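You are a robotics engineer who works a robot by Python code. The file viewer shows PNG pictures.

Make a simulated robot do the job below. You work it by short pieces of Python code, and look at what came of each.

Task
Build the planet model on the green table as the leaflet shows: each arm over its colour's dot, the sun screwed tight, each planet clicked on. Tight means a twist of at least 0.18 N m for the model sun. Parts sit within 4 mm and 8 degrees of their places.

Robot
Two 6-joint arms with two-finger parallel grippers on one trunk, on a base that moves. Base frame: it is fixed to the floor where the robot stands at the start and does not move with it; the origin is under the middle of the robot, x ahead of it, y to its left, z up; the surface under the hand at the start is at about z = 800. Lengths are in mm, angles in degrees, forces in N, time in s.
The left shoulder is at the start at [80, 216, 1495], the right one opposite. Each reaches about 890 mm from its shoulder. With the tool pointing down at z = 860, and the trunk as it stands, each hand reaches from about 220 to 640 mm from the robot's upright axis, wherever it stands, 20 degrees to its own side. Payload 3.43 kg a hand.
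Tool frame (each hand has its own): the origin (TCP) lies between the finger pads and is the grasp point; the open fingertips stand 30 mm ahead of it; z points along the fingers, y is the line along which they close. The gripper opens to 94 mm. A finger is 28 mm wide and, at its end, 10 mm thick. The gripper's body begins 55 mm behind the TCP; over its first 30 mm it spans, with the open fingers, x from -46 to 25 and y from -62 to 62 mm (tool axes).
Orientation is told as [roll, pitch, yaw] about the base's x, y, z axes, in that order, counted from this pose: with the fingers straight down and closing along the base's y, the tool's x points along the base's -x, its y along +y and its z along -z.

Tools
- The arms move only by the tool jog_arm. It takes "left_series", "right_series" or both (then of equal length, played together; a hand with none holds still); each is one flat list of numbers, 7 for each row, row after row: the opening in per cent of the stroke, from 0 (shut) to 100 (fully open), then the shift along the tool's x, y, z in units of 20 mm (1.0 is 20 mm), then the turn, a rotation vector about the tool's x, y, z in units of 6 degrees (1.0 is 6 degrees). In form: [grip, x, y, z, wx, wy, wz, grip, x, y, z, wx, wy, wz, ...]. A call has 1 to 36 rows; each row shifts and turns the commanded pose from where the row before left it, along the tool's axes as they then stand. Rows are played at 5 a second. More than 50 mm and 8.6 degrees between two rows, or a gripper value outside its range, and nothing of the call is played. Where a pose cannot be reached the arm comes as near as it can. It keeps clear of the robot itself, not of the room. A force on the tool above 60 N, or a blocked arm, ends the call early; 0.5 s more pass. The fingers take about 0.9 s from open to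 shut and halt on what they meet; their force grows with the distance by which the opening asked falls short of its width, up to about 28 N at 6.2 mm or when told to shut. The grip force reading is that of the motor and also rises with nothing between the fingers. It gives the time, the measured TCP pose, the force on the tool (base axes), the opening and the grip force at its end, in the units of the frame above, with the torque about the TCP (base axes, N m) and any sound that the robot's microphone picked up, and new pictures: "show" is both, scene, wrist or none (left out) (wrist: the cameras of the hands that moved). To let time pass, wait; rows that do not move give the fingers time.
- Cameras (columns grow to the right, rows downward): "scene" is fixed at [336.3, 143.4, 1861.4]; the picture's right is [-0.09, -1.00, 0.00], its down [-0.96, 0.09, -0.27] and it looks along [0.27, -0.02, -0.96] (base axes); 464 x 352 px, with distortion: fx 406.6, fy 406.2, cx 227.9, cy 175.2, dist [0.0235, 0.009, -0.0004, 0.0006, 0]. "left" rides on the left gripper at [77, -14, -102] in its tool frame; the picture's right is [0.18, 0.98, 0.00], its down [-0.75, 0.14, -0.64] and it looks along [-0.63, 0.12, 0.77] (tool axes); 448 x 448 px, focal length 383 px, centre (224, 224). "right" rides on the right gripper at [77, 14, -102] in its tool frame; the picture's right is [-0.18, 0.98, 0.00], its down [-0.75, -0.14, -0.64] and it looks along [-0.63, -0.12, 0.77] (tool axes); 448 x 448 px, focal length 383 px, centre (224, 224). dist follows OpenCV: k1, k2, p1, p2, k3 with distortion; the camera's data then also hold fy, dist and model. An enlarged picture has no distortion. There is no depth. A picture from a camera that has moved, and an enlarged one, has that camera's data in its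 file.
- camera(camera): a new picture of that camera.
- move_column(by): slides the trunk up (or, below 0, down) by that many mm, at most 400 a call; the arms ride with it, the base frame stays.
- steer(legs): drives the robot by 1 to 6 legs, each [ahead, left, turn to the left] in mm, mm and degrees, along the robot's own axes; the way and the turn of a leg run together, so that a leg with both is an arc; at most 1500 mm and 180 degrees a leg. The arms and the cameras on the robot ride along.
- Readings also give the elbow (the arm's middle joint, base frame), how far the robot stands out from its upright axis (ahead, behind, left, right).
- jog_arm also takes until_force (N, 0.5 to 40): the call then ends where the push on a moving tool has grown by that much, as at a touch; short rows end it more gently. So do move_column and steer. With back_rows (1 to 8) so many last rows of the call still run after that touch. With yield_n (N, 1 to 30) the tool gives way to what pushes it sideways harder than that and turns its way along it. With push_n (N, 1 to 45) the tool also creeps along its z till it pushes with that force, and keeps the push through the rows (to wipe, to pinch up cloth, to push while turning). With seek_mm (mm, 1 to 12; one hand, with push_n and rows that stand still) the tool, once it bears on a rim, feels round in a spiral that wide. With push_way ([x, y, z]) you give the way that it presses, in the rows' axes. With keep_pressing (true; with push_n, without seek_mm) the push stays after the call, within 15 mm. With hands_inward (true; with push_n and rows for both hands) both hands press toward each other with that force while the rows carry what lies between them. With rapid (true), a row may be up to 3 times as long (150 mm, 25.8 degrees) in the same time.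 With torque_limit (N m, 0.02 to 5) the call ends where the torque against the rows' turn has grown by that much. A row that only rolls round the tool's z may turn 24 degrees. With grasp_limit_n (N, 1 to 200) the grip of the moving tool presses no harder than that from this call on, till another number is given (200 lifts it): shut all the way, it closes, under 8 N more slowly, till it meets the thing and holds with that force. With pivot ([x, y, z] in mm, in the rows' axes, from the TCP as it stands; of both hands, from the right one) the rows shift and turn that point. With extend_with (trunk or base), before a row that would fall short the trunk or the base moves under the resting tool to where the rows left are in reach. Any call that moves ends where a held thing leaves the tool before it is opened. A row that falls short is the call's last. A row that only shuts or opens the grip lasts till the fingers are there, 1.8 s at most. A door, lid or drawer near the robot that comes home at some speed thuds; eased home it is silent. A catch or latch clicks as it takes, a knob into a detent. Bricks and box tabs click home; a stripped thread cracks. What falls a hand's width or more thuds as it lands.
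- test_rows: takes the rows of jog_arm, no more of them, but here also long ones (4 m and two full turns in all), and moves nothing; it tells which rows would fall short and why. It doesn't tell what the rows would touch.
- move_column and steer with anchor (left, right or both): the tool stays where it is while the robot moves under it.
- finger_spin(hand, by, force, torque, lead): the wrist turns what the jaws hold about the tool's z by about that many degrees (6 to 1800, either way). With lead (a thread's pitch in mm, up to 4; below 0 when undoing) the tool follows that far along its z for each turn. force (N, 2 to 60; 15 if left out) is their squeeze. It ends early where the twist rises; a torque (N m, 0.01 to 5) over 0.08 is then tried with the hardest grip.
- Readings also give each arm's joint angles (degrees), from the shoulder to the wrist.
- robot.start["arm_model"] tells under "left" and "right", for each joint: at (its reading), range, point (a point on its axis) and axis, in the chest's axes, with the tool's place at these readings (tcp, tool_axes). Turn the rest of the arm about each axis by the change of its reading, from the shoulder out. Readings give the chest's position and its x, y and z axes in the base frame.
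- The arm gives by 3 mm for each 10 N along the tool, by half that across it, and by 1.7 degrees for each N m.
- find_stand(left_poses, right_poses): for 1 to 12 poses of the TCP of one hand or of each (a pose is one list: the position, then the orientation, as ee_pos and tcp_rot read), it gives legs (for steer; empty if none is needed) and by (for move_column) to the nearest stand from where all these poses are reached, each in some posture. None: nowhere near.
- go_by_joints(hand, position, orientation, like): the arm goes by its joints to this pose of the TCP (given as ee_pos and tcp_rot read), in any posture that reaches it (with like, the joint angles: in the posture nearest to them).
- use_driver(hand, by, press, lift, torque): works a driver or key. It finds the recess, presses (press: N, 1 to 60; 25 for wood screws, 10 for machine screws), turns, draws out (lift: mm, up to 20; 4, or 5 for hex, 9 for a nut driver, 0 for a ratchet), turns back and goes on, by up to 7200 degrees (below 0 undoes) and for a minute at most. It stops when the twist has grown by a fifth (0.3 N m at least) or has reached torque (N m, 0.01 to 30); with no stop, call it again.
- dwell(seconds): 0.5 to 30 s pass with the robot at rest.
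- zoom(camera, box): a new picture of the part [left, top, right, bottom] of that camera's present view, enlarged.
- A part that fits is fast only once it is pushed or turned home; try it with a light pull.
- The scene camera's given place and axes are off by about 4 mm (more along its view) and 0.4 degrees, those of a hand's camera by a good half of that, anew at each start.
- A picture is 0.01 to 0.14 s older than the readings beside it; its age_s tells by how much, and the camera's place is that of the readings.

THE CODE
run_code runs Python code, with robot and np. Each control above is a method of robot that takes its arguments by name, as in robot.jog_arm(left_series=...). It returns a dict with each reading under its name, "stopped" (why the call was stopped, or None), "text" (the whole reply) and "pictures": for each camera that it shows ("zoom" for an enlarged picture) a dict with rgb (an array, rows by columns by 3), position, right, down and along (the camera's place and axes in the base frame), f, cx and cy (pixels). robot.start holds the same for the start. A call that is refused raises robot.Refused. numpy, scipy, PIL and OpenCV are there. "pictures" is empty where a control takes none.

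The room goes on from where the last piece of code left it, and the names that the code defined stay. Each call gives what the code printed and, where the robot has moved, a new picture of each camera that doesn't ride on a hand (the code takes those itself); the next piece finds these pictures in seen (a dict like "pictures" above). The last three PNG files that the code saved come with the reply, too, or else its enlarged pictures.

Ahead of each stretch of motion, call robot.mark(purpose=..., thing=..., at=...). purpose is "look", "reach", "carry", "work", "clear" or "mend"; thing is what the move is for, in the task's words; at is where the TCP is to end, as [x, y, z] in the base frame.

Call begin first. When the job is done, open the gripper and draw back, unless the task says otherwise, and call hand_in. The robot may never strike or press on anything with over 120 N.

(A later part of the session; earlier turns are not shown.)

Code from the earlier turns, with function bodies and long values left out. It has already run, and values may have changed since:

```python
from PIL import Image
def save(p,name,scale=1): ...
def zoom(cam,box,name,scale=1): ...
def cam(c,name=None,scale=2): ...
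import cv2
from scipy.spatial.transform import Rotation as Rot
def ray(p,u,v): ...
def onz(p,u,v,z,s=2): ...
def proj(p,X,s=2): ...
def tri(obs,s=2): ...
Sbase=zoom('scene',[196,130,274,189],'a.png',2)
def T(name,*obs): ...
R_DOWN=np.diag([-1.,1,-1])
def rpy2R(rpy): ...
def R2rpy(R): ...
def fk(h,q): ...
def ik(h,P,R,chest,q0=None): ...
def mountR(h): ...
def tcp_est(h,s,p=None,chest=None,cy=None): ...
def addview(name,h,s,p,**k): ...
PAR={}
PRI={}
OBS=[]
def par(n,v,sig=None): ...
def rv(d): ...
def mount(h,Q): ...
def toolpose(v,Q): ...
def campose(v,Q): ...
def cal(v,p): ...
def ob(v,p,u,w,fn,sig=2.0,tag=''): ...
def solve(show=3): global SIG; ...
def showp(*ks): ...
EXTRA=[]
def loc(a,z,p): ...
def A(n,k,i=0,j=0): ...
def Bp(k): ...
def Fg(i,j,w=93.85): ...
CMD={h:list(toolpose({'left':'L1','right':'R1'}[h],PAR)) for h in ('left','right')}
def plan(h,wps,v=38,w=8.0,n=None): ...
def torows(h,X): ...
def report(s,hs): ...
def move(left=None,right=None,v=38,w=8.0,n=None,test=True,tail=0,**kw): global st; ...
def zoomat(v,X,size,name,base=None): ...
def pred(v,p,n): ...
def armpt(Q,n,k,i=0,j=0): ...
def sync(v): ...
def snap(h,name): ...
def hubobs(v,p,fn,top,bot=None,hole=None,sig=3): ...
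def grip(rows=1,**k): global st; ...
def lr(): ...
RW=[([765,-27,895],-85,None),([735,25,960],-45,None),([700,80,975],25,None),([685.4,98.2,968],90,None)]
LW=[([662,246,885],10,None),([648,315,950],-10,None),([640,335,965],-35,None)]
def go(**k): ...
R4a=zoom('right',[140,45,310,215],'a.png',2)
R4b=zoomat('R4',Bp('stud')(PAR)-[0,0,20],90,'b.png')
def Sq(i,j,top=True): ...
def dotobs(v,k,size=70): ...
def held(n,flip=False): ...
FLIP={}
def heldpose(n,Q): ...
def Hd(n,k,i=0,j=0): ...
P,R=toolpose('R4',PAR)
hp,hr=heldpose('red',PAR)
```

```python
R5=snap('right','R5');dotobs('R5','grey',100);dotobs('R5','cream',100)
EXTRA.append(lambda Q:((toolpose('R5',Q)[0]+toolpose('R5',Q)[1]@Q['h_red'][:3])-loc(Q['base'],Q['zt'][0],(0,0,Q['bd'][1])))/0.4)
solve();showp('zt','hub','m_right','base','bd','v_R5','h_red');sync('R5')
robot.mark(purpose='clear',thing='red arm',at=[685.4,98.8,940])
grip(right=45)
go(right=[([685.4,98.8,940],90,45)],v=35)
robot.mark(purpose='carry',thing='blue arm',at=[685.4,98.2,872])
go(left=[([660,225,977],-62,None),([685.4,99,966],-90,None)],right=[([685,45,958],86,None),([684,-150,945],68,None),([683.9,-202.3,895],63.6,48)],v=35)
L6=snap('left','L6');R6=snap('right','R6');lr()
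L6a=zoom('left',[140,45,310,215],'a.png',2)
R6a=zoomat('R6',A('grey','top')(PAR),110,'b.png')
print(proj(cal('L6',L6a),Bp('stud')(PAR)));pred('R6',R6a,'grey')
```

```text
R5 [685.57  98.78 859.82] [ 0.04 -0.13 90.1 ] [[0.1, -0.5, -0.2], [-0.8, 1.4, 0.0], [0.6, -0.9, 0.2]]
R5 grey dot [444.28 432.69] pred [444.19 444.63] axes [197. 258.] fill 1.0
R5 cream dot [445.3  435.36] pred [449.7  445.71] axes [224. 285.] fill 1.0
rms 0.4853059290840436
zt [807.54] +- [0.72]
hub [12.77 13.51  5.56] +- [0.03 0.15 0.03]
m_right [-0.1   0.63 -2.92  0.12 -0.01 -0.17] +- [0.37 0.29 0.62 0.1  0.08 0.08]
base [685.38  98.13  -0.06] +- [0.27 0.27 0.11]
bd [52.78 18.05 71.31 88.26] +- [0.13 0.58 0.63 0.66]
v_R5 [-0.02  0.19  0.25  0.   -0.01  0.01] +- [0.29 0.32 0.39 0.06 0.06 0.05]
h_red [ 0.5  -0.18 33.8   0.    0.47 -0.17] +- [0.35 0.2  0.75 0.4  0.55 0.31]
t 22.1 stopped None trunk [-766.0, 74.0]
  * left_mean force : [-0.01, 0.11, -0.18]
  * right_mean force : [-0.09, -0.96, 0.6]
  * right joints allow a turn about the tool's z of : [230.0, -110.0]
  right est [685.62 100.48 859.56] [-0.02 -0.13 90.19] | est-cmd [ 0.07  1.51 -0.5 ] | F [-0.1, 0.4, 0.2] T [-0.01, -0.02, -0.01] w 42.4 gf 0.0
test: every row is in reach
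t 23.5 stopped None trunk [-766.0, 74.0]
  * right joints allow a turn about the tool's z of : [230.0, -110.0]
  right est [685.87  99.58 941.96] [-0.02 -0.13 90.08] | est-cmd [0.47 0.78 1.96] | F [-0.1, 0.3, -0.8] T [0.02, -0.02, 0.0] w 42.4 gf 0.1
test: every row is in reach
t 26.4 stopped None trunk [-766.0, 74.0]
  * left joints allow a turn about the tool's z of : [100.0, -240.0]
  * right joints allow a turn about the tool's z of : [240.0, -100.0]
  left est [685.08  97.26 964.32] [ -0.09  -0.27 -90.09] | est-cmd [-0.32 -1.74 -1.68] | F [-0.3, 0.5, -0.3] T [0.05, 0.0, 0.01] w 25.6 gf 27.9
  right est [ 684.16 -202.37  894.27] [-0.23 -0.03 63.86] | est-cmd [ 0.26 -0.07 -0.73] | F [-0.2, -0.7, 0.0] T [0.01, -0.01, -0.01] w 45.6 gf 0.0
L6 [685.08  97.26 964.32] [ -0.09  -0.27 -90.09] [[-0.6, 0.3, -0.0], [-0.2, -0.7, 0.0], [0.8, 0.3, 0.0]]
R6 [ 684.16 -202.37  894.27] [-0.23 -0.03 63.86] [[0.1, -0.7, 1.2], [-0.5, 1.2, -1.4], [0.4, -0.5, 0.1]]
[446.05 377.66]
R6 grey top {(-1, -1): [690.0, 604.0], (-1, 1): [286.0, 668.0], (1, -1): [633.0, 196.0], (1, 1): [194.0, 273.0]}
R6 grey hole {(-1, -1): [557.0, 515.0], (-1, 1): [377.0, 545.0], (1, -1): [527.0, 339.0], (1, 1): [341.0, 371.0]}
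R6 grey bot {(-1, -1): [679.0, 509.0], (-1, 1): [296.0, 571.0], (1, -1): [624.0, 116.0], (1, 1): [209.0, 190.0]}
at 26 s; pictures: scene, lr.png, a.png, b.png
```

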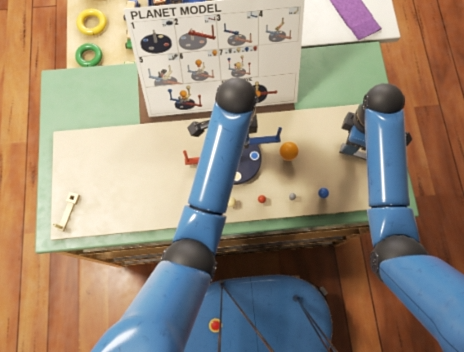

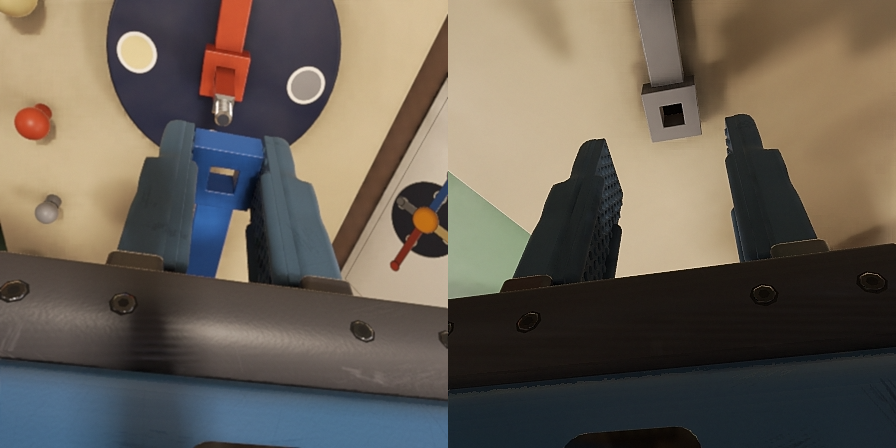

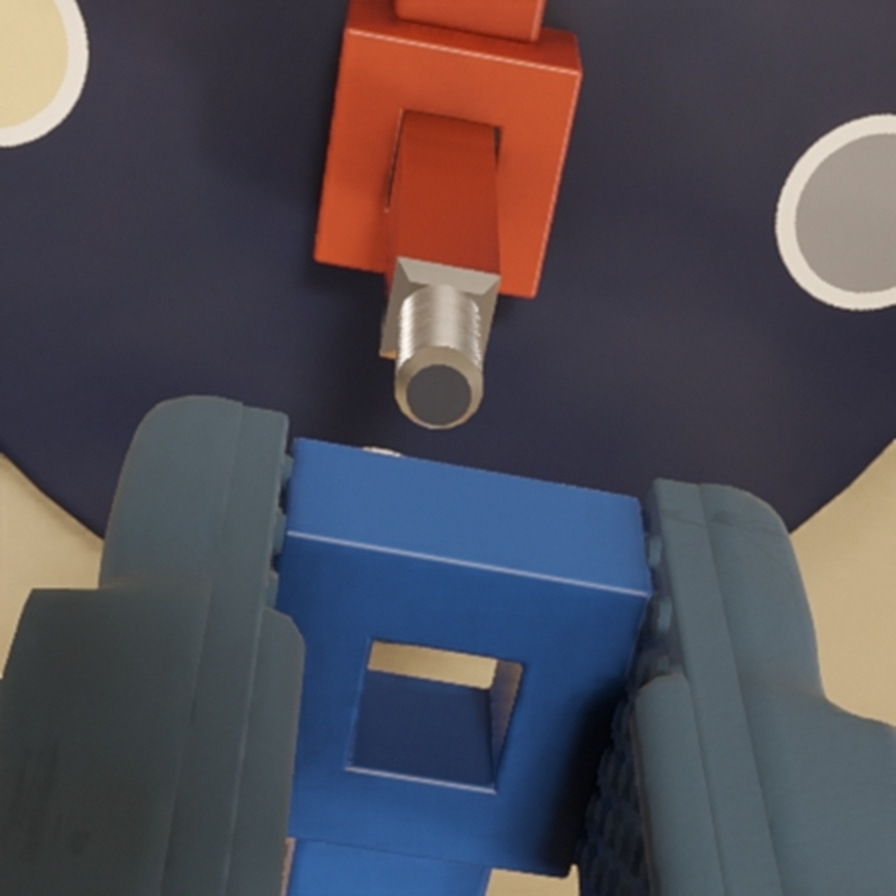

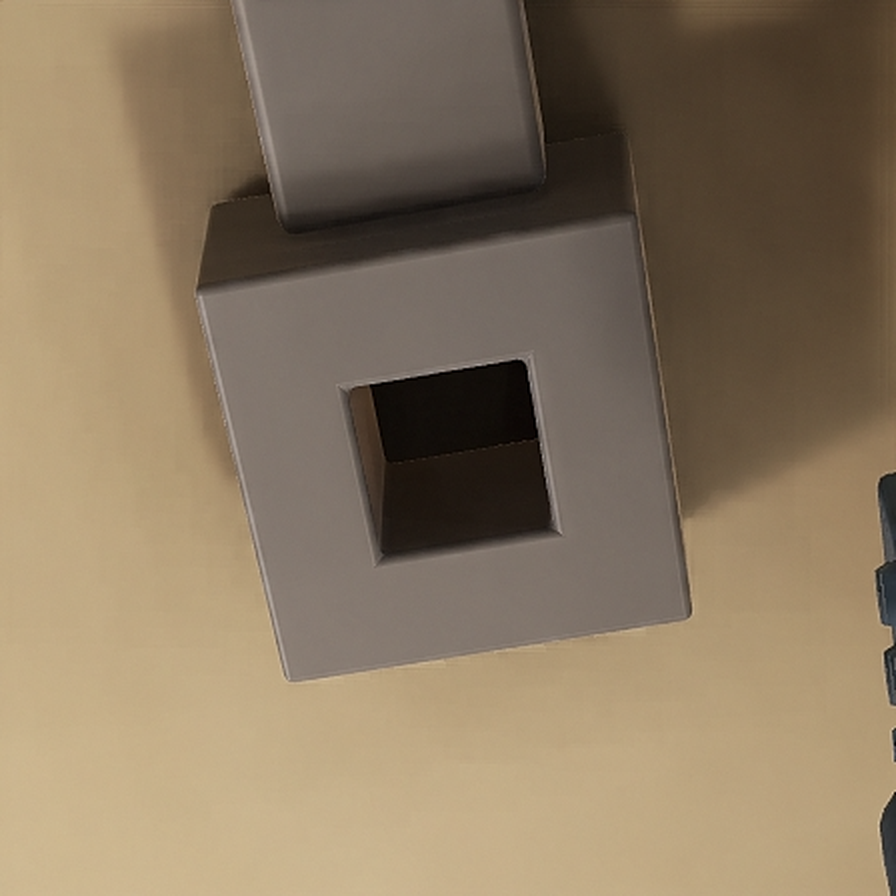

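```python
ob('L6',L6a,439,395,Bp('stud'));ob('L6',L6a,396,257,Sq(-1,1));ob('L6',L6a,500,276,Sq(1,1));ob('L6',L6a,379,356,Sq(-1,-1))
dotobs('L6','grey');dotobs('L6','cream')
held('blue');PRI['h_blue']=(np.array([-0.8,0,32.4,0,0,0]),np.array([.7,1,.7,.5,.7,.5]))
hubobs('left',L6a,lambda *a:Hd('blue',*a),[(282,531),(651,595),None,(569,876)],[(294,437),(639,497)],[(371,638),(526,663),(347,767),(496,792)])
hubobs('R6',R6a,lambda k,i,j:A('grey',k,-i,-j),[(195,291),(636,213),(286,683),(692,617)],[(211,205),(626,132)],[(341,387),(531,354),(377,562),(560,533)])
solve();showp('zt','hub','m_left','base','bd','v_L6','v_R6','h_blue','a_grey')
def heldw(v,n):
    P,R=toolpose(v,PAR);hp,hr=heldpose(n,PAR)
    print('tcp',P,'hub bottom',P+R@hp,Rot.from_matrix(R@hr).as_euler('xyz',degrees=True),'stud',Bp('stud')(PAR),'=> tcp xy',Bp('stud')(PAR)-R@hp)
heldw('L6','blue')
L6r=zoom('left',[0,80,80,160],'a.png',2);L6g=zoom('left',[10,170,90,250],'b.png',2)
```

```text
L6 grey dot [435.21 476.59] pred [451.46 447.29] axes [220. 252.] fill 1.0
L6 cream dot [434.16 476.78] pred [444.59 454.1 ] axes [236. 275.] fill 1.0
rms 0.4861282430184754
zt [807.81] +- [0.61]
hub [12.76 13.52  5.58] +- [0.03 0.13 0.03]
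m_left [ 0.52  0.29 -0.83 -0.15 -0.01 -0.07] +- [0.36 0.32 0.54 0.1  0.09 0.08]
base [685.23  97.96  -0.13] +- [0.25 0.24 0.08]
bd [52.7  18.2  71.67 88.64] +- [0.11 0.55 0.55 0.57]
v_L6 [ 0.39  0.89 -0.28 -0.   -0.    0.03] +- [0.28 0.39 0.41 0.06 0.06 0.06]
v_R6 [-0.32 -0.33 -0.47 -0.    0.01  0.  ] +- [0.34 0.36 0.46 0.06 0.06 0.06]
h_blue [-1.65  0.12 32.12 -0.06  0.6  -0.02] +- [0.37 0.2  0.56 0.4  0.56 0.3 ]
a_grey [ 683.67 -202.21 -116.5 ] +- [0.31 0.3  0.16]
tcp [685.48  98.16 964.04] hub bottom [685.55  96.35 931.93] [ -0.03   0.33 -90.04] stud [685.23  97.96 896.45] => tcp xy [685.16  99.77 928.56]
at 26 s; pictures: a.png, b.png
```

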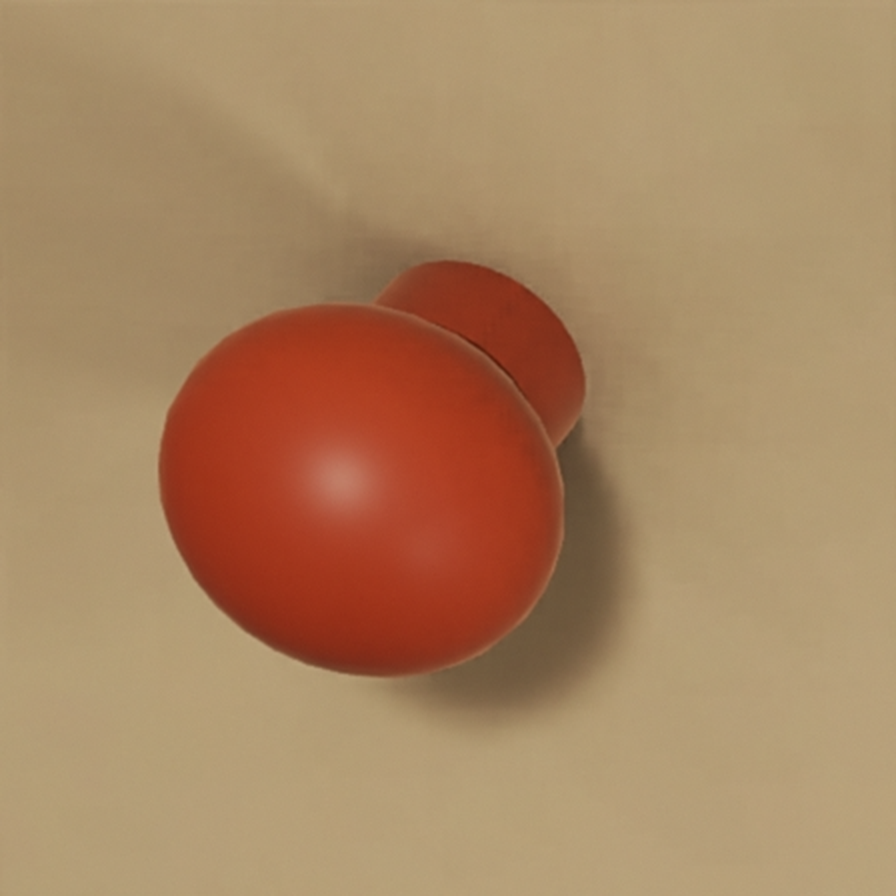

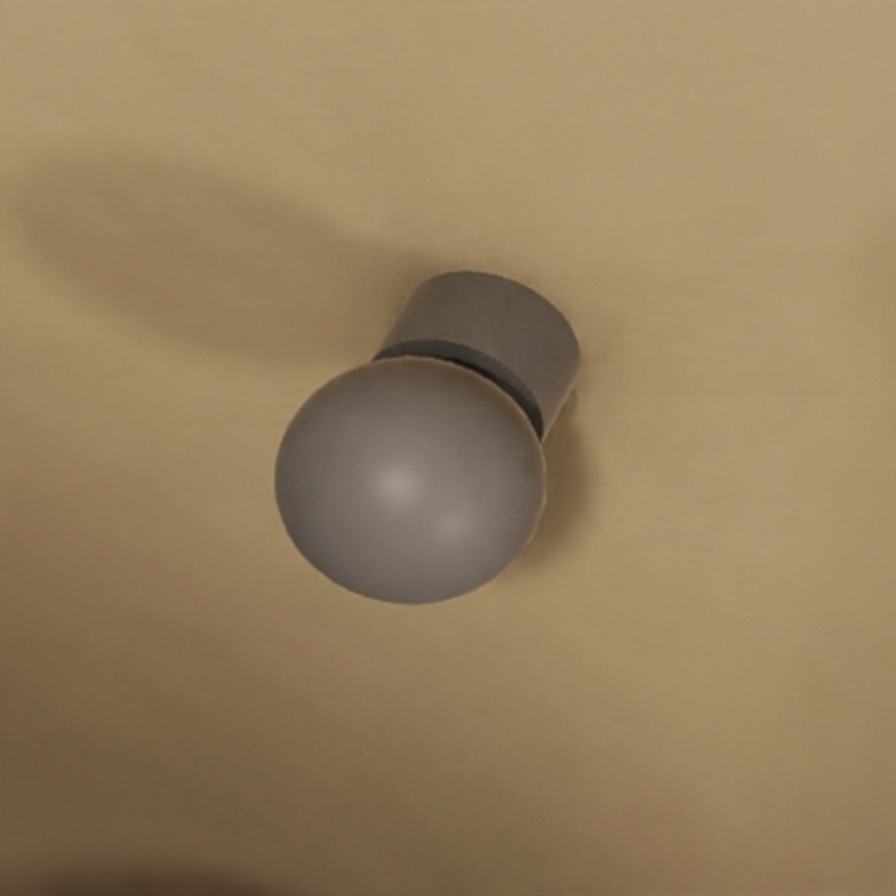

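```python
sync('L6');sync('R6')
go(left=[([685.2,99.8,945],-90.1,None),([685.2,99.8,933],-90.1,None)],right=[([683.7,-202.2,865],63.5,46),([683.7,-202.2,840.5],63.5,45)],v=18)
go(left=[([685.2,99.8,870],-90.1,None)],v=5,until_force=5)
L7=snap('left','L7');R7=snap('right','R7')
Image.fromarray(np.hstack([L7['rgb'],R7['rgb']])).save('lr.png')
R7a=zoomat('R7',A('grey','top')(PAR),150,'b.png');pred('R7',R7a,'grey')
```

```text
test: every row is in reach
t 27.9 stopped None trunk [-766.0, 74.0]
  * left joints allow a turn about the tool's z of : [100.0, -240.0]
  * right joints allow a turn about the tool's z of : [240.0, -100.0]
  left est [685.34  99.01 935.26] [ -0.06   0.29 -89.98] | est-cmd [ 0.14 -0.79  2.26] | F [0.2, -0.1, 0.5] T [-0.01, 0.0, -0.01] w 25.6 gf 27.7
  right est [ 682.53 -200.89  840.72] [-0.14 -0.03 63.31] | est-cmd [-1.17  1.31  0.22] | F [0.4, -1.0, -0.1] T [0.02, 0.02, -0.03] w 42.5 gf 0.0
test: every row is in reach
t 30.1 stopped stopped in row 8 (left hand): the force on the tool changed by as much as was asked; the commanded pose now lies on the row's line, as far along as the tool got trunk [-766.0, 74.0]
  * left joints allow a turn about the tool's z of : [100.0, -240.0]
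  * stopped in row 8 (left hand) : the force on the tool changed by as much as was asked; the commanded pose now lies on the row's line, as far along as the tool got
  left est [685.26  98.81 910.34] [ -0.15   0.27 -89.99] | est-cmd [ 0.06 -0.99 40.34] | F [-0.7, -0.1, -0.9] T [0.01, 0.02, 0.0] w 25.6 gf 28.0
L7 [685.26  98.81 910.34] [ -0.15   0.27 -89.99] [[0.6, -1.3, -0.1], [-1.9, 0.9, -0.1], [1.3, 0.4, 0.2]]
R7 [ 682.65 -200.89  841.12] [-0.18 -0.03 63.31] [[-0.6, 0.1, -0.9], [0.3, 0.9, 0.3], [0.3, -1.0, 0.6]]
R7 grey top {(-1, -1): [676.0, 580.0], (-1, 1): [303.0, 636.0], (1, -1): [620.0, 235.0], (1, 1): [204.0, 305.0]}
R7 grey hole {(-1, -1): [552.0, 508.0], (-1, 1): [384.0, 534.0], (1, -1): [522.0, 359.0], (1, 1): [346.0, 388.0]}
R7 grey bot {(-1, -1): [665.0, 470.0], (-1, 1): [315.0, 524.0], (1, -1): [611.0, 137.0], (1, 1): [225.0, 204.0]}
at 30 s; pictures: scene, lr.png, b.png
```

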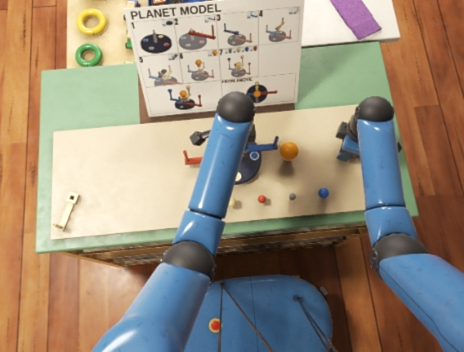

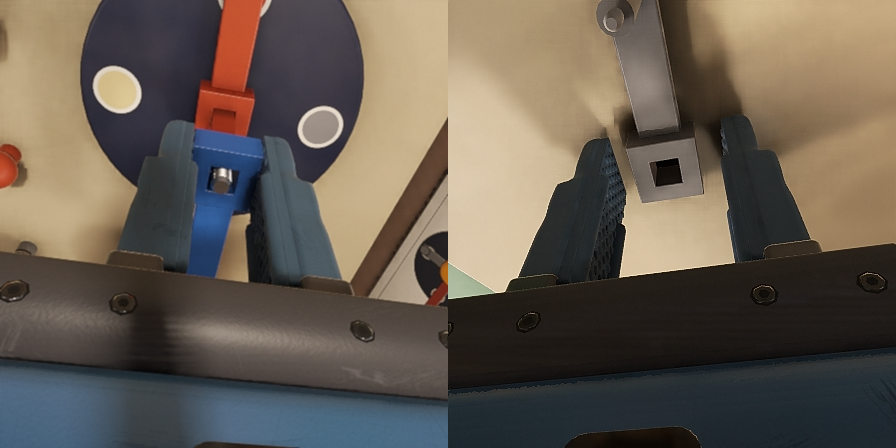

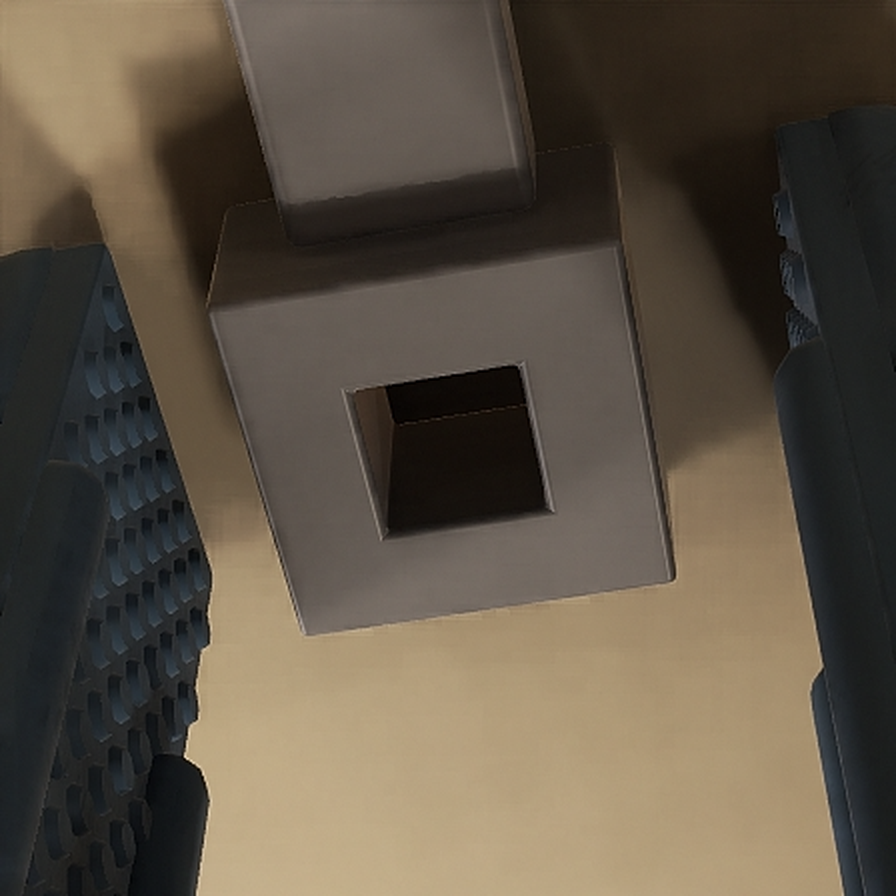

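```python
L7a=zoom('left',[140,45,310,215],'a.png',2);L7b=zoom('left',[185,140,260,215],'b.png',2)
n0=len(OBS);dotobs('L7','grey',90);dotobs('L7','cream',90)
hubobs('R7',R7a,lambda k,i,j:A('grey',k,-i,-j),[(207,309),(623,241),(304,636),(676,581)],[(226,208),(613,142)],[(346,390),(524,362),(385,539),(552,512)])
solve();showp('v_L7','v_R7','base');heldw('L7','blue')
print(proj(cal('L7',L7b),Bp('stud')(PAR)))
Sb2=zoom('scene',[196,130,274,189],'c.png',2)
```

```text
L7 grey dot [433.36 457.87] pred [448.62 448.97] axes [193. 231.] fill 1.0
L7 cream dot [440.83 454.91] pred [449.4  444.73] axes [212. 254.] fill 1.0
rms 0.48795663020153013
v_L7 [ 0.38  0.47  0.16  0.01 -0.01  0.01] +- [0.26 0.32 0.35 0.06 0.06 0.05]
v_R7 [-0.07 -0.19  0.06  0.   -0.    0.01] +- [0.3  0.32 0.38 0.06 0.06 0.06]
base [685.13  97.89  -0.13] +- [0.23 0.22 0.08]
tcp [685.65  99.28 910.5 ] hub bottom [685.7   97.86 878.44] [ -0.08   0.89 -89.97] stud [685.13  97.89 896.5 ] => tcp xy [685.07  99.31 928.57]
[429.99 560.9 ]
at 30 s; pictures: a.png, b.png, c.png
```

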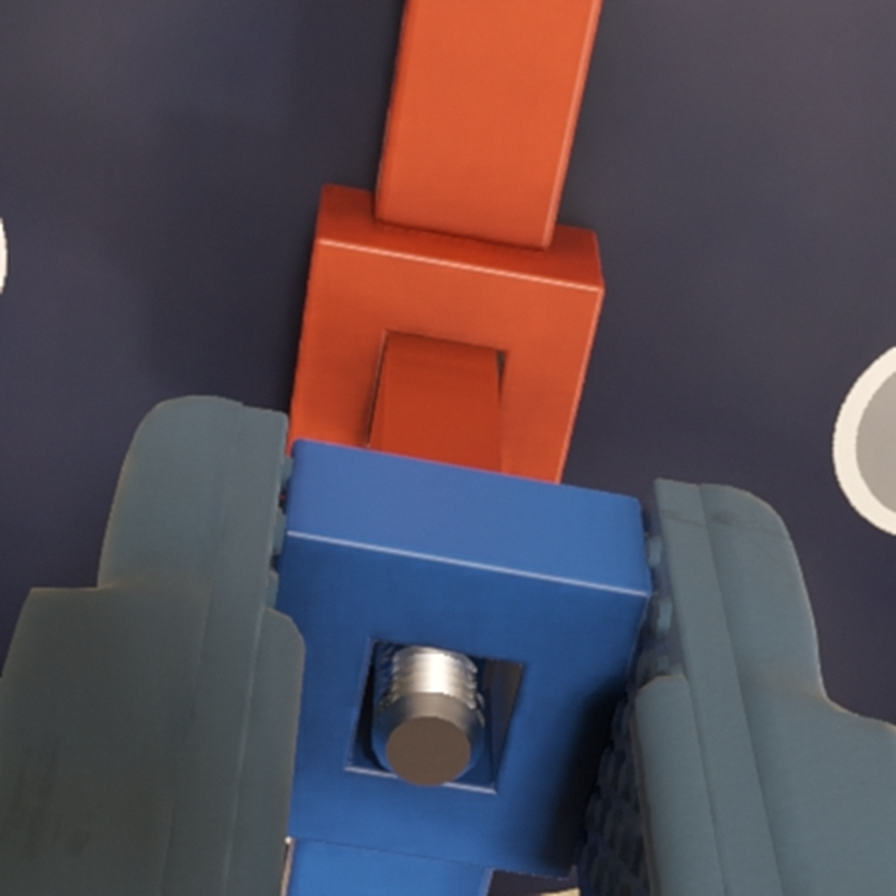

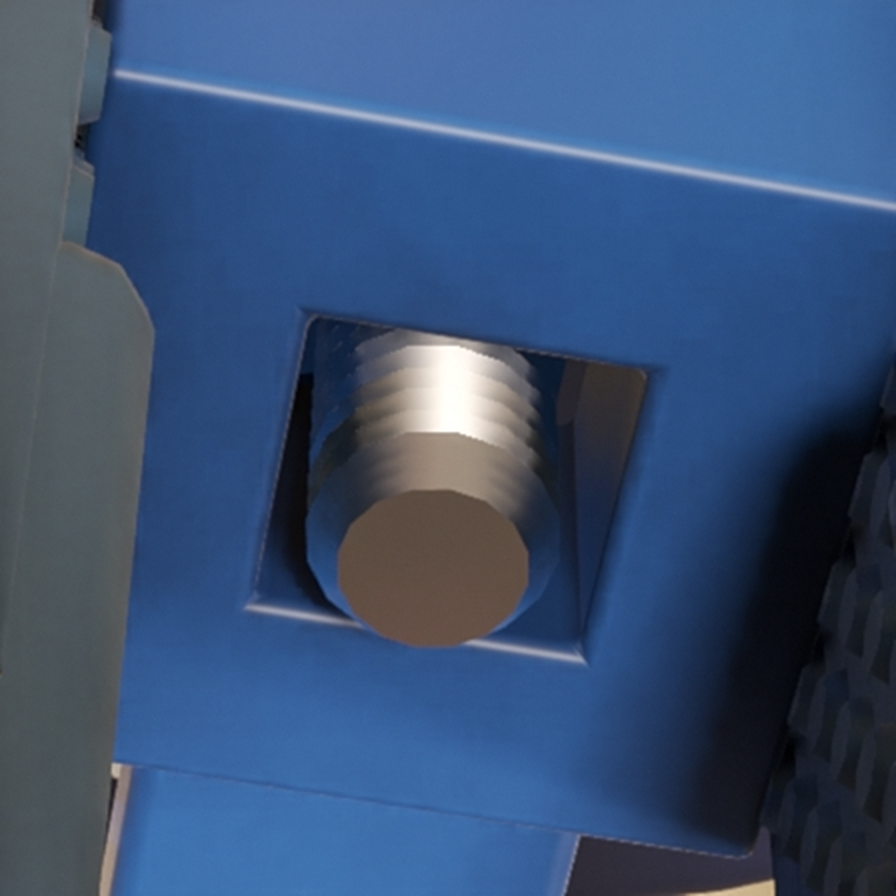

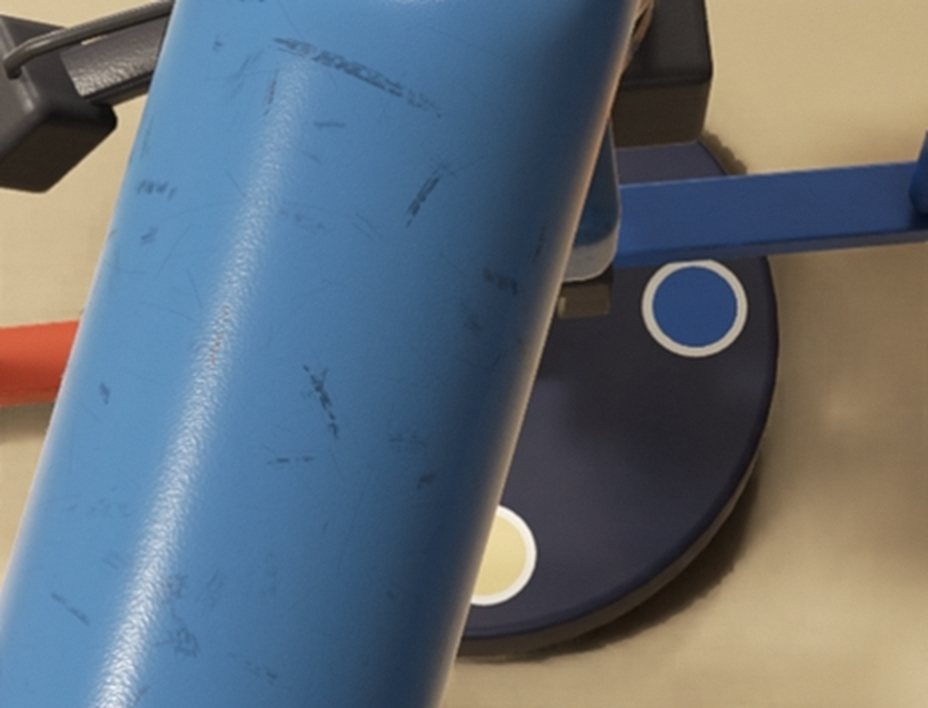

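```python
ob('L7',L7b,433,568,Bp('stud'),4);sync('L7')
go(left=[([685.2,99.3,907],-90.1,None),([685.2,99.3,870],-90.1,None)],v=5,until_force=8)
lr()
```

```text
test: every row is in reach
t 32.3 stopped None trunk [-766.0, 74.0]
  * left joints allow a turn about the tool's z of : [100.0, -240.0]
  left est [685.25  99.27 871.82] [  0.24  -0.28 -90.03] | est-cmd [ 0.05 -0.03  1.82] | F [-0.7, 0.3, 1.9] T [0.04, 0.05, 0.03] w 25.6 gf 27.5
at 32 s; pictures: scene, lr.png
```

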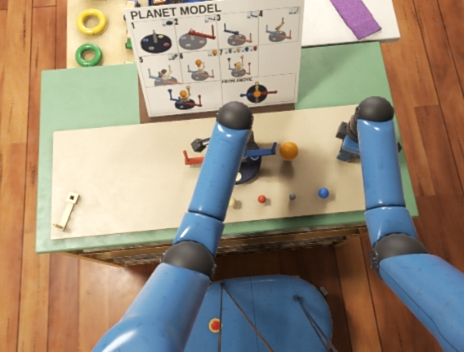

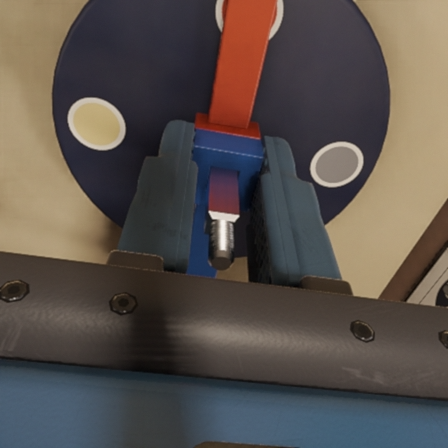

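```python
print(PAR['a_cream'])
robot.mark(purpose='clear',thing='blue arm',at=[685.2,99.3,935])
grip(left=45,right=0)
CMD['left'][0][2]+=1.0
cx,cy,ca=PAR['a_cream']
robot.mark(purpose='reach',thing='cream arm',at=[cx,cy,840.5])
go(left=[([685.2,99.3,930],-90,45),([668,185,972],-78,45),([622,480,950],-26,48),([cx,cy,890],ca-180,48)],v=40)
L8=snap('left','L8');lr()
L8a=zoomat('L8',A('cream','top')(PAR),110,'b.png');pred('L8',L8a,'cream')
```

```text
[616.82 529.89 159.55]
t 33.6 stopped None trunk [-766.0, 74.0]
  * left_mean force : [-0.13, 0.2, 0.68]
  * right_mean force : [0.2, 0.03, -0.2]
  * left joints allow a turn about the tool's z of : [100.0, -240.0]
  * right joints allow a turn about the tool's z of : [240.0, -100.0]
  left est [685.36  99.48 870.2 ] [  0.27  -0.3  -90.02] | est-cmd [0.16 0.18 0.2 ] | F [0.1, 0.0, -1.1] T [0.03, 0.01, -0.02] w 42.1 gf 0.1
  right est [ 682.84 -201.02  840.98] [-0.18 -0.03 63.35] | est-cmd [-0.86  1.18  0.48] | F [0.4, -0.7, 0.6] T [-0.02, -0.01, -0.02] w 25.5 gf 28.8
test: every row is in reach
t 37.3 stopped None trunk [-766.0, 74.0]
  * left joints allow a turn about the tool's z of : [110.0, -220.0]
  left est [615.65 528.86 888.1 ] [ -0.19  -0.19 -20.57] | est-cmd [-1.17 -1.03 -1.9 ] | F [-0.6, 0.4, -0.4] T [-0.01, 0.03, 0.01] w 45.1 gf 0.2
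L8 [615.65 528.86 888.1 ] [ -0.19  -0.19 -20.57] [[0.0, 0.2, -0.4], [-0.4, 0.6, 0.2], [0.4, -0.8, 0.2]]
L8 cream top {(-1, -1): [618.0, 671.0], (-1, 1): [204.0, 602.0], (1, -1): [718.0, 274.0], (1, 1): [267.0, 191.0]}
L8 cream hole {(-1, -1): [527.0, 546.0], (-1, 1): [341.0, 514.0], (1, -1): [566.0, 371.0], (1, 1): [373.0, 336.0]}
L8 cream bot {(-1, -1): [609.0, 567.0], (-1, 1): [217.0, 500.0], (1, -1): [703.0, 182.0], (1, 1): [278.0, 102.0]}
at 37 s; pictures: scene, lr.png, b.png
```

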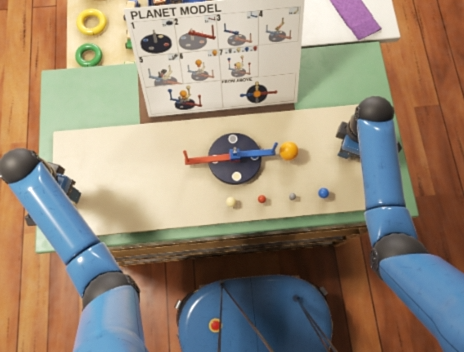

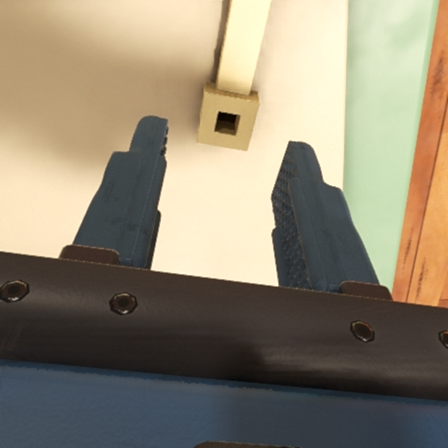

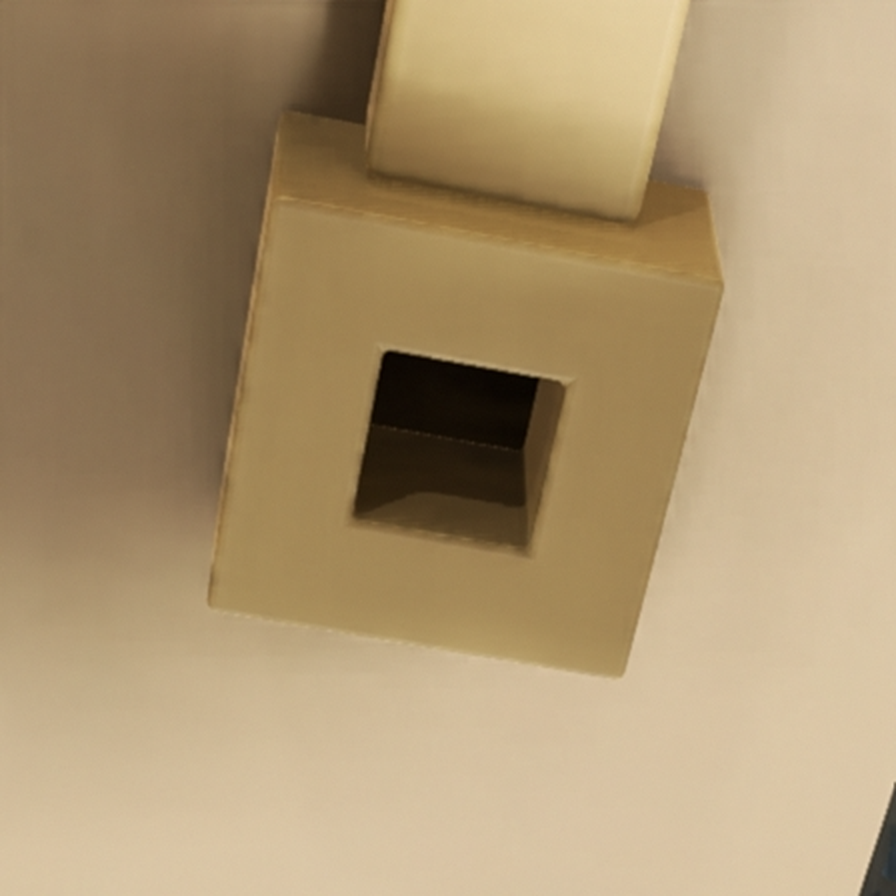

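```python
hubobs('L8',L8a,lambda k,i,j:A('cream',k,-i,-j),[(274,197),(724,283),(207,606),(623,679)],[(283,110),(708,192)],[(381,346),(571,380),(351,521),(532,553)])
solve();showp('a_cream','v_L8');sync('L8')
S3=zoom('scene',[170,110,310,216],'c.png',2)
cx,cy,ca=PAR['a_cream']
go(left=[([cx,cy,865],ca-180,46),([cx,cy,840.5],ca-180,45)],v=18)
grip(left=0)
L9=snap('left','L9')
L9a=zoom('left',[140,45,310,215],'a.png',2);R9a=zoom('right',[140,45,310,215],'b.png',2)
```

```text
rms 0.48851341558072614
a_cream [617.17 530.07 159.37] +- [0.46 0.45 0.2 ]
v_L8 [-0.19 -0.06  0.   -0.    0.    0.  ] +- [0.39 0.41 0.41 0.06 0.06 0.06]
test: every row is in reach
t 38.5 stopped None trunk [-766.0, 74.0]
  * left joints allow a turn about the tool's z of : [110.0, -220.0]
  left est [618.42 530.93 840.74] [ -0.2   -0.17 -20.62] | est-cmd [1.24 0.85 0.24] | F [0.0, -0.3, 0.0] T [0.03, 0.0, 0.01] w 42.4 gf 0.1
t 39.6 stopped None trunk [-766.0, 74.0]
  * left_mean force : [-0.42, -0.13, 0.75]
  * right_mean force : [0.23, 0.05, -0.07]
  * left joints allow a turn about the tool's z of : [110.0, -220.0]
  left est [618.48 531.38 841.05] [ -0.19  -0.12 -20.62] | est-cmd [1.31 1.3  0.55] | F [-1.1, -0.6, 1.3] T [-0.04, 0.02, -0.02] w 25.5 gf 27.8
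L9 [618.48 531.38 841.05] [ -0.19  -0.12 -20.62] [[-0.1, -0.4, 0.1], [-0.6, 0.7, -0.4], [0.7, -0.3, 0.3]]
at 40 s; pictures: scene, c.png, a.png, b.png
```

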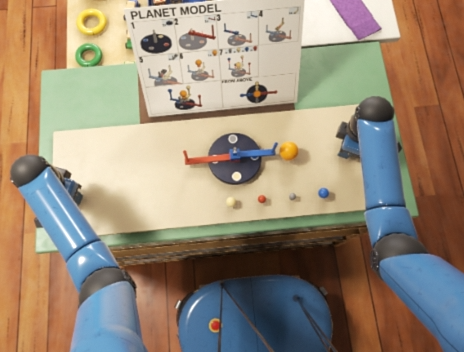

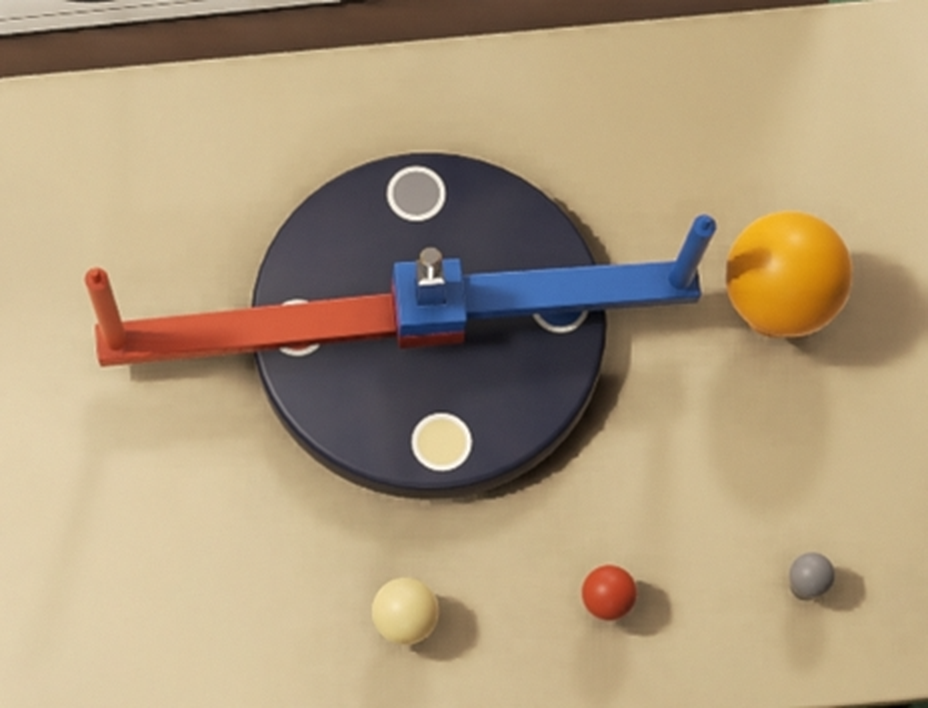

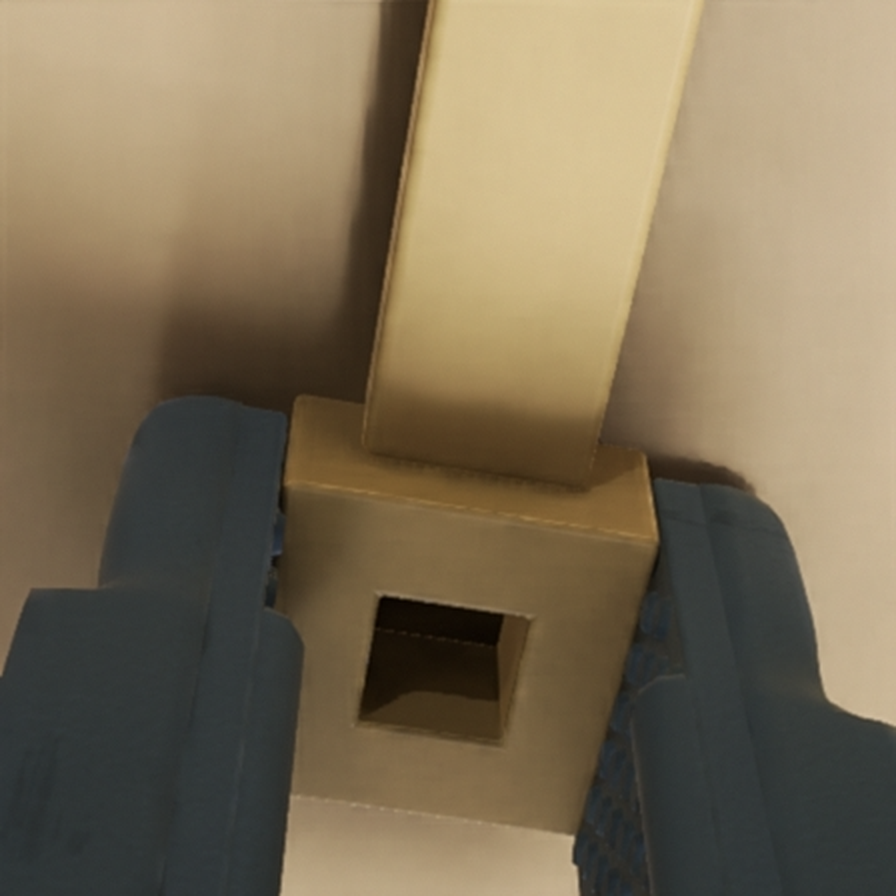

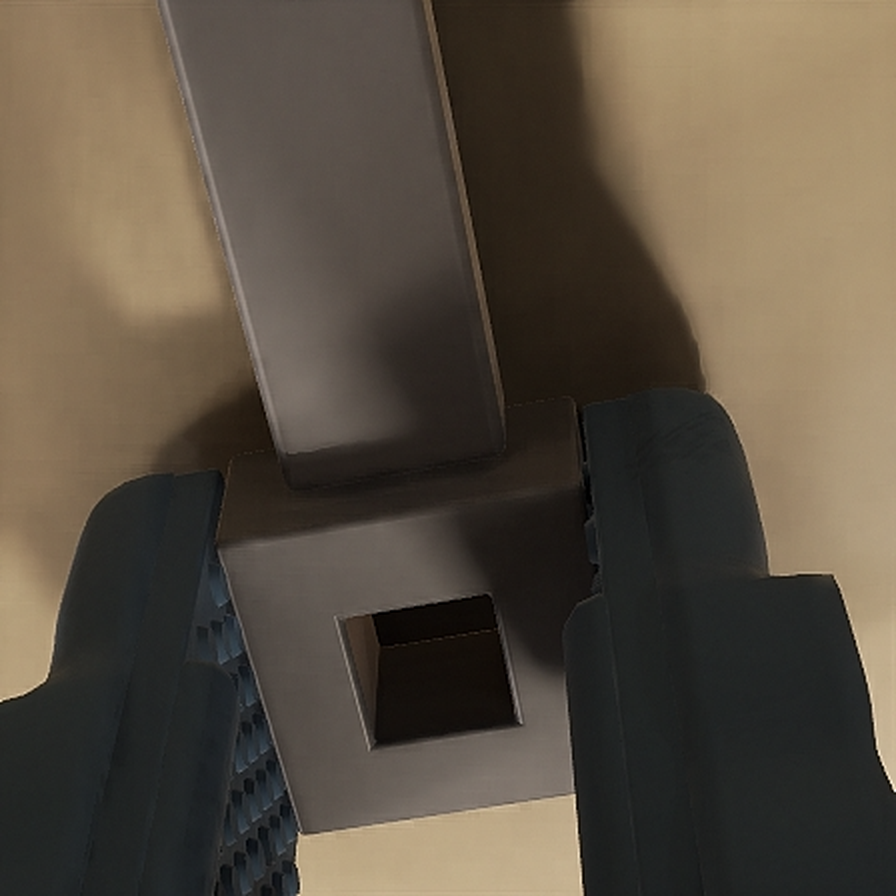

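```python
held('cream',True);PRI['h_cream']=(np.array([0.8,0,33.1,0,0,0]),np.array([1,1,.5,.5,.7,.5]))
hubobs('left',L9a,lambda k,i,j:Hd('cream',k,-i,-j),[(285,483),(659,541),None,(577,835)],[(296,394),(646,449)],[(377,592),(532,617),(357,722),(503,743)])
held('grey',True);PRI['h_grey']=(np.array([0,0,33.4,0,0,0]),np.array([1,1,.5,.5,.7,.5]))
hubobs('right',R9a,lambda k,i,j:Hd('grey',k,-i,-j),[(217,548),(582,487),(300,834),None],[(231,456),(573,396)],[(337,617),(497,591),(371,749),(523,724)])
solve();showp('h_cream','h_grey');sync('L9')
def tcp_for(n,yaw,X):
    hp,hr=heldpose(n,PAR);return np.array(X)-rpy2R([0,0,yaw])@hp
bx,by,ba=PAR['base']
tg=tcp_for('cream',ba,[bx,by,854]);print(tg)
robot.mark(purpose='carry',thing='cream arm',at=tg.tolist())
go(left=[([619,520,885],-20,None),([640,330,960],-10,None),([670,160,970],-2,None),([tg[0],tg[1],950],ba,None),([tg[0],tg[1],935],ba,None)],v=38)
L10=snap('left','L10');save(L10,'l.png',2)
S4=zoom('scene',[190,125,280,193],'c.png',2)
heldw('L10','cream')
```

```text
rms 0.49301099752351557
h_cream [ 1.36  0.   33.3   0.11  0.32 -0.55] +- [0.34 0.2  0.43 0.41 0.53 0.32]
h_grey [ 0.35 -0.18 33.35 -0.01  0.42 -0.03] +- [0.33 0.2  0.43 0.41 0.55 0.3 ]
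[686.55  97.9  887.3 ]
test: every row is in reach
t 43.3 stopped None trunk [-766.0, 74.0]
  * left joints allow a turn about the tool's z of : [190.0, -150.0]
  left est [688.45  96.84 932.55] [ 0.29 -0.01 -0.27] | est-cmd [ 1.9  -1.06 -2.45] | F [1.2, -0.7, 0.1] T [-0.03, -0.01, -0.01] w 25.5 gf 27.6
L10 [688.45  96.84 932.55] [ 0.29 -0.01 -0.27] [[-0.9, -0.4, -0.3], [-0.6, 0.8, -0.2], [1.4, -0.4, 0.5]]
tcp [688.45  96.84 932.55] hub bottom [687.1   97.02 899.24] [  -0.18   -0.3  -179.71] stud [685.19  97.9  896.79] => tcp xy [686.54  97.72 930.1 ]
at 43 s; pictures: scene, l.png, c.png
```

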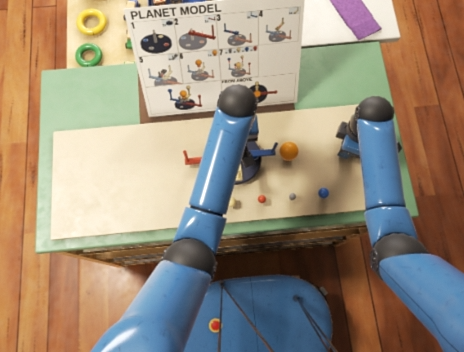

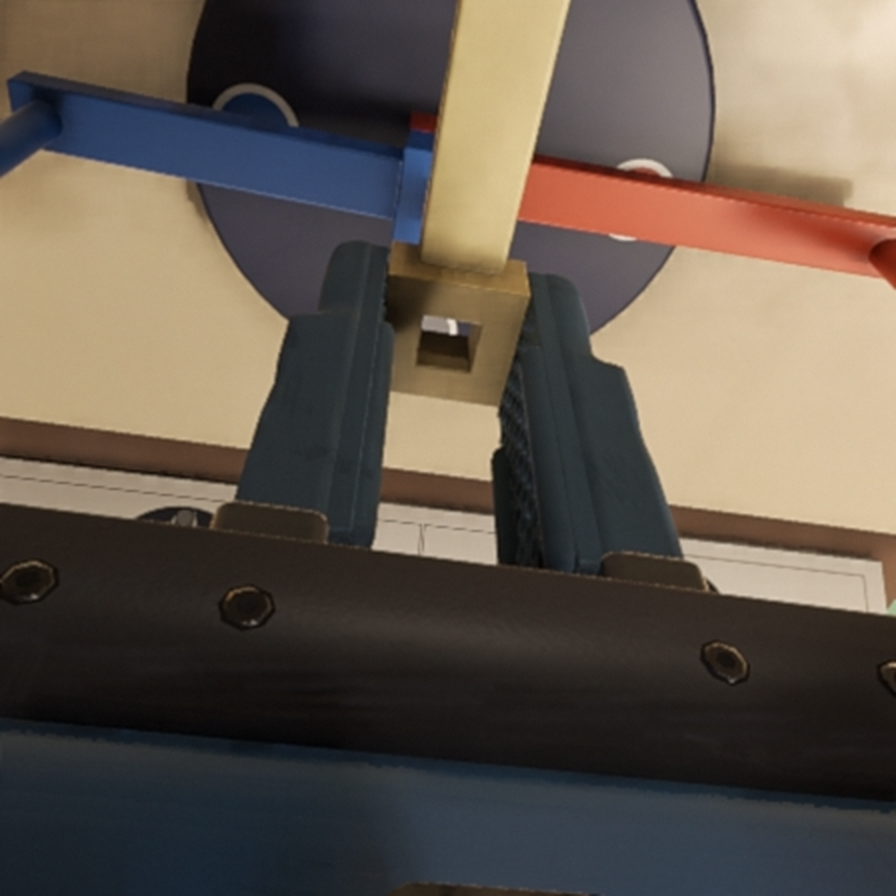

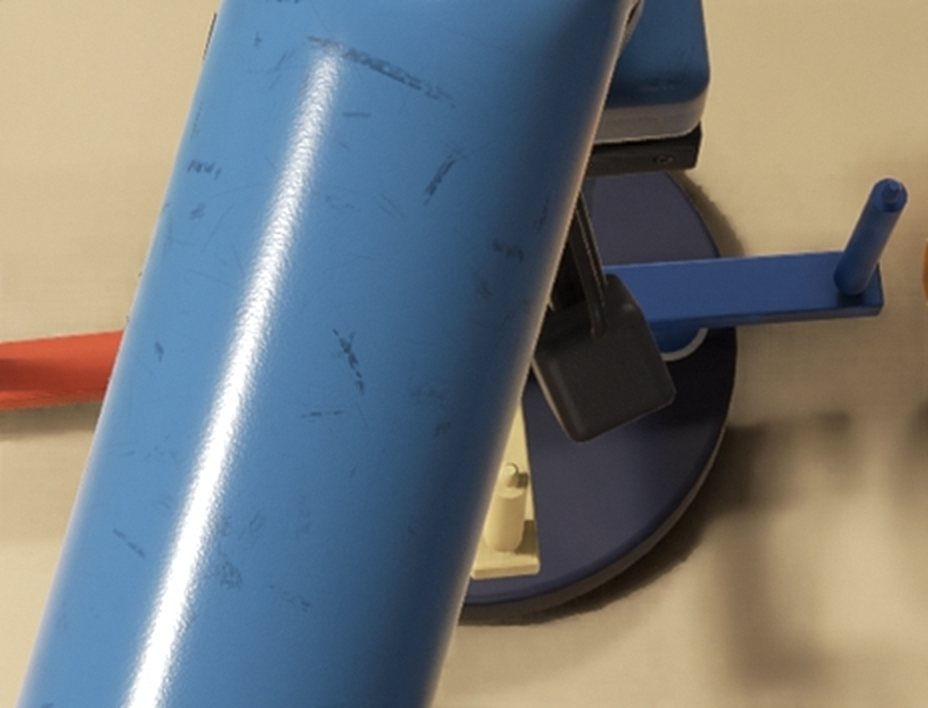

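```python
from scipy.ndimage import map_coordinates
par('ring',11.7)
def rays(v,p,UV,Q):
    o,R=campose(v,Q);d=np.c_[(UV[:,0]-p['cx'])/p['f'],(UV[:,1]-p['cy'])/p['f'],np.ones(len(UV))]@R.T
    return o,d
def ringpts(v,p,k,span=2.5):
    C=Bp(k)(PAR);r=PAR['ring'][0];q=cal(v,p);im=p['rgb'].astype(float);g=cv2.GaussianBlur(im.min(2),(0,0),.8);out=[]
    for a in np.radians(np.arange(0,360,6)):
        t=np.linspace(-span,span,101);uv=proj(q,C+np.outer(r+t,[np.cos(a),np.sin(a),0]),1)
        if uv.min()<2 or uv[:,0].max()>g.shape[1]-2 or uv[:,1].max()>g.shape[0]-2: continue
        s=map_coordinates(g,[uv[:,1]-.5,uv[:,0]-.5],order=1);d=np.gradient(s);i=d.argmin()
        if 10<i<90 and s[i-10]-s[i+10]>30 and s[i-10]>1.5*s[i+10]:
            w=np.clip(-d[i-8:i+9],0,None)**2;out.append((uv[i-8:i+9]*w[:,None]).sum(0)/w.sum())
    return np.array(out)
def ringobs(v,p,k,UV):
    def fn(Q):
        o,d=rays(v,p,UV,Q);C=Bp(k)(Q);X=o+d*((C[2]-o[2])/d[:,2])[:,None]
        return (np.linalg.norm(X-C,axis=1)-Q['ring'][0])/(0.08*np.sqrt(len(UV)))
    EXTRA.append(fn)
def draw(p,name,pts=(),curves=()):
    im=cv2.resize(p['rgb'],None,fx=2,fy=2,interpolation=cv2.INTER_CUBIC).copy()
    for c in curves: cv2.polylines(im,[np.round((np.asarray(c)*2-.5)*16).astype(np.int32)],False,(0,255,255),1,cv2.LINE_AA,4)
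    for u in pts: cv2.circle(im,(int(u[0]*2),int(u[1]*2)),2,(0,255,0),-1)
    save(im,name)
def circ(C,r): 
    a=np.linspace(0,2*np.pi,73);return np.array(C)+r*np.c_[np.cos(a),np.sin(a),0*a]
for k in('red','blue','grey','cream'): ringobs('S',Sbase,k,ringpts('S',Sbase,k,1.5))
U={}
for k,nm in(('blue','a.png'),('red','b.png')):
    p=zoomat('L10',Bp(k)(PAR),90,nm);U[k]=(p,ringpts('L10',p,k))
    draw(p,nm,U[k][1],[proj(cal('L10',p),circ(Bp(k)(PAR),PAR['ring'][0]),1)])
```

```text
at 43 s; pictures: a.png, b.png
```

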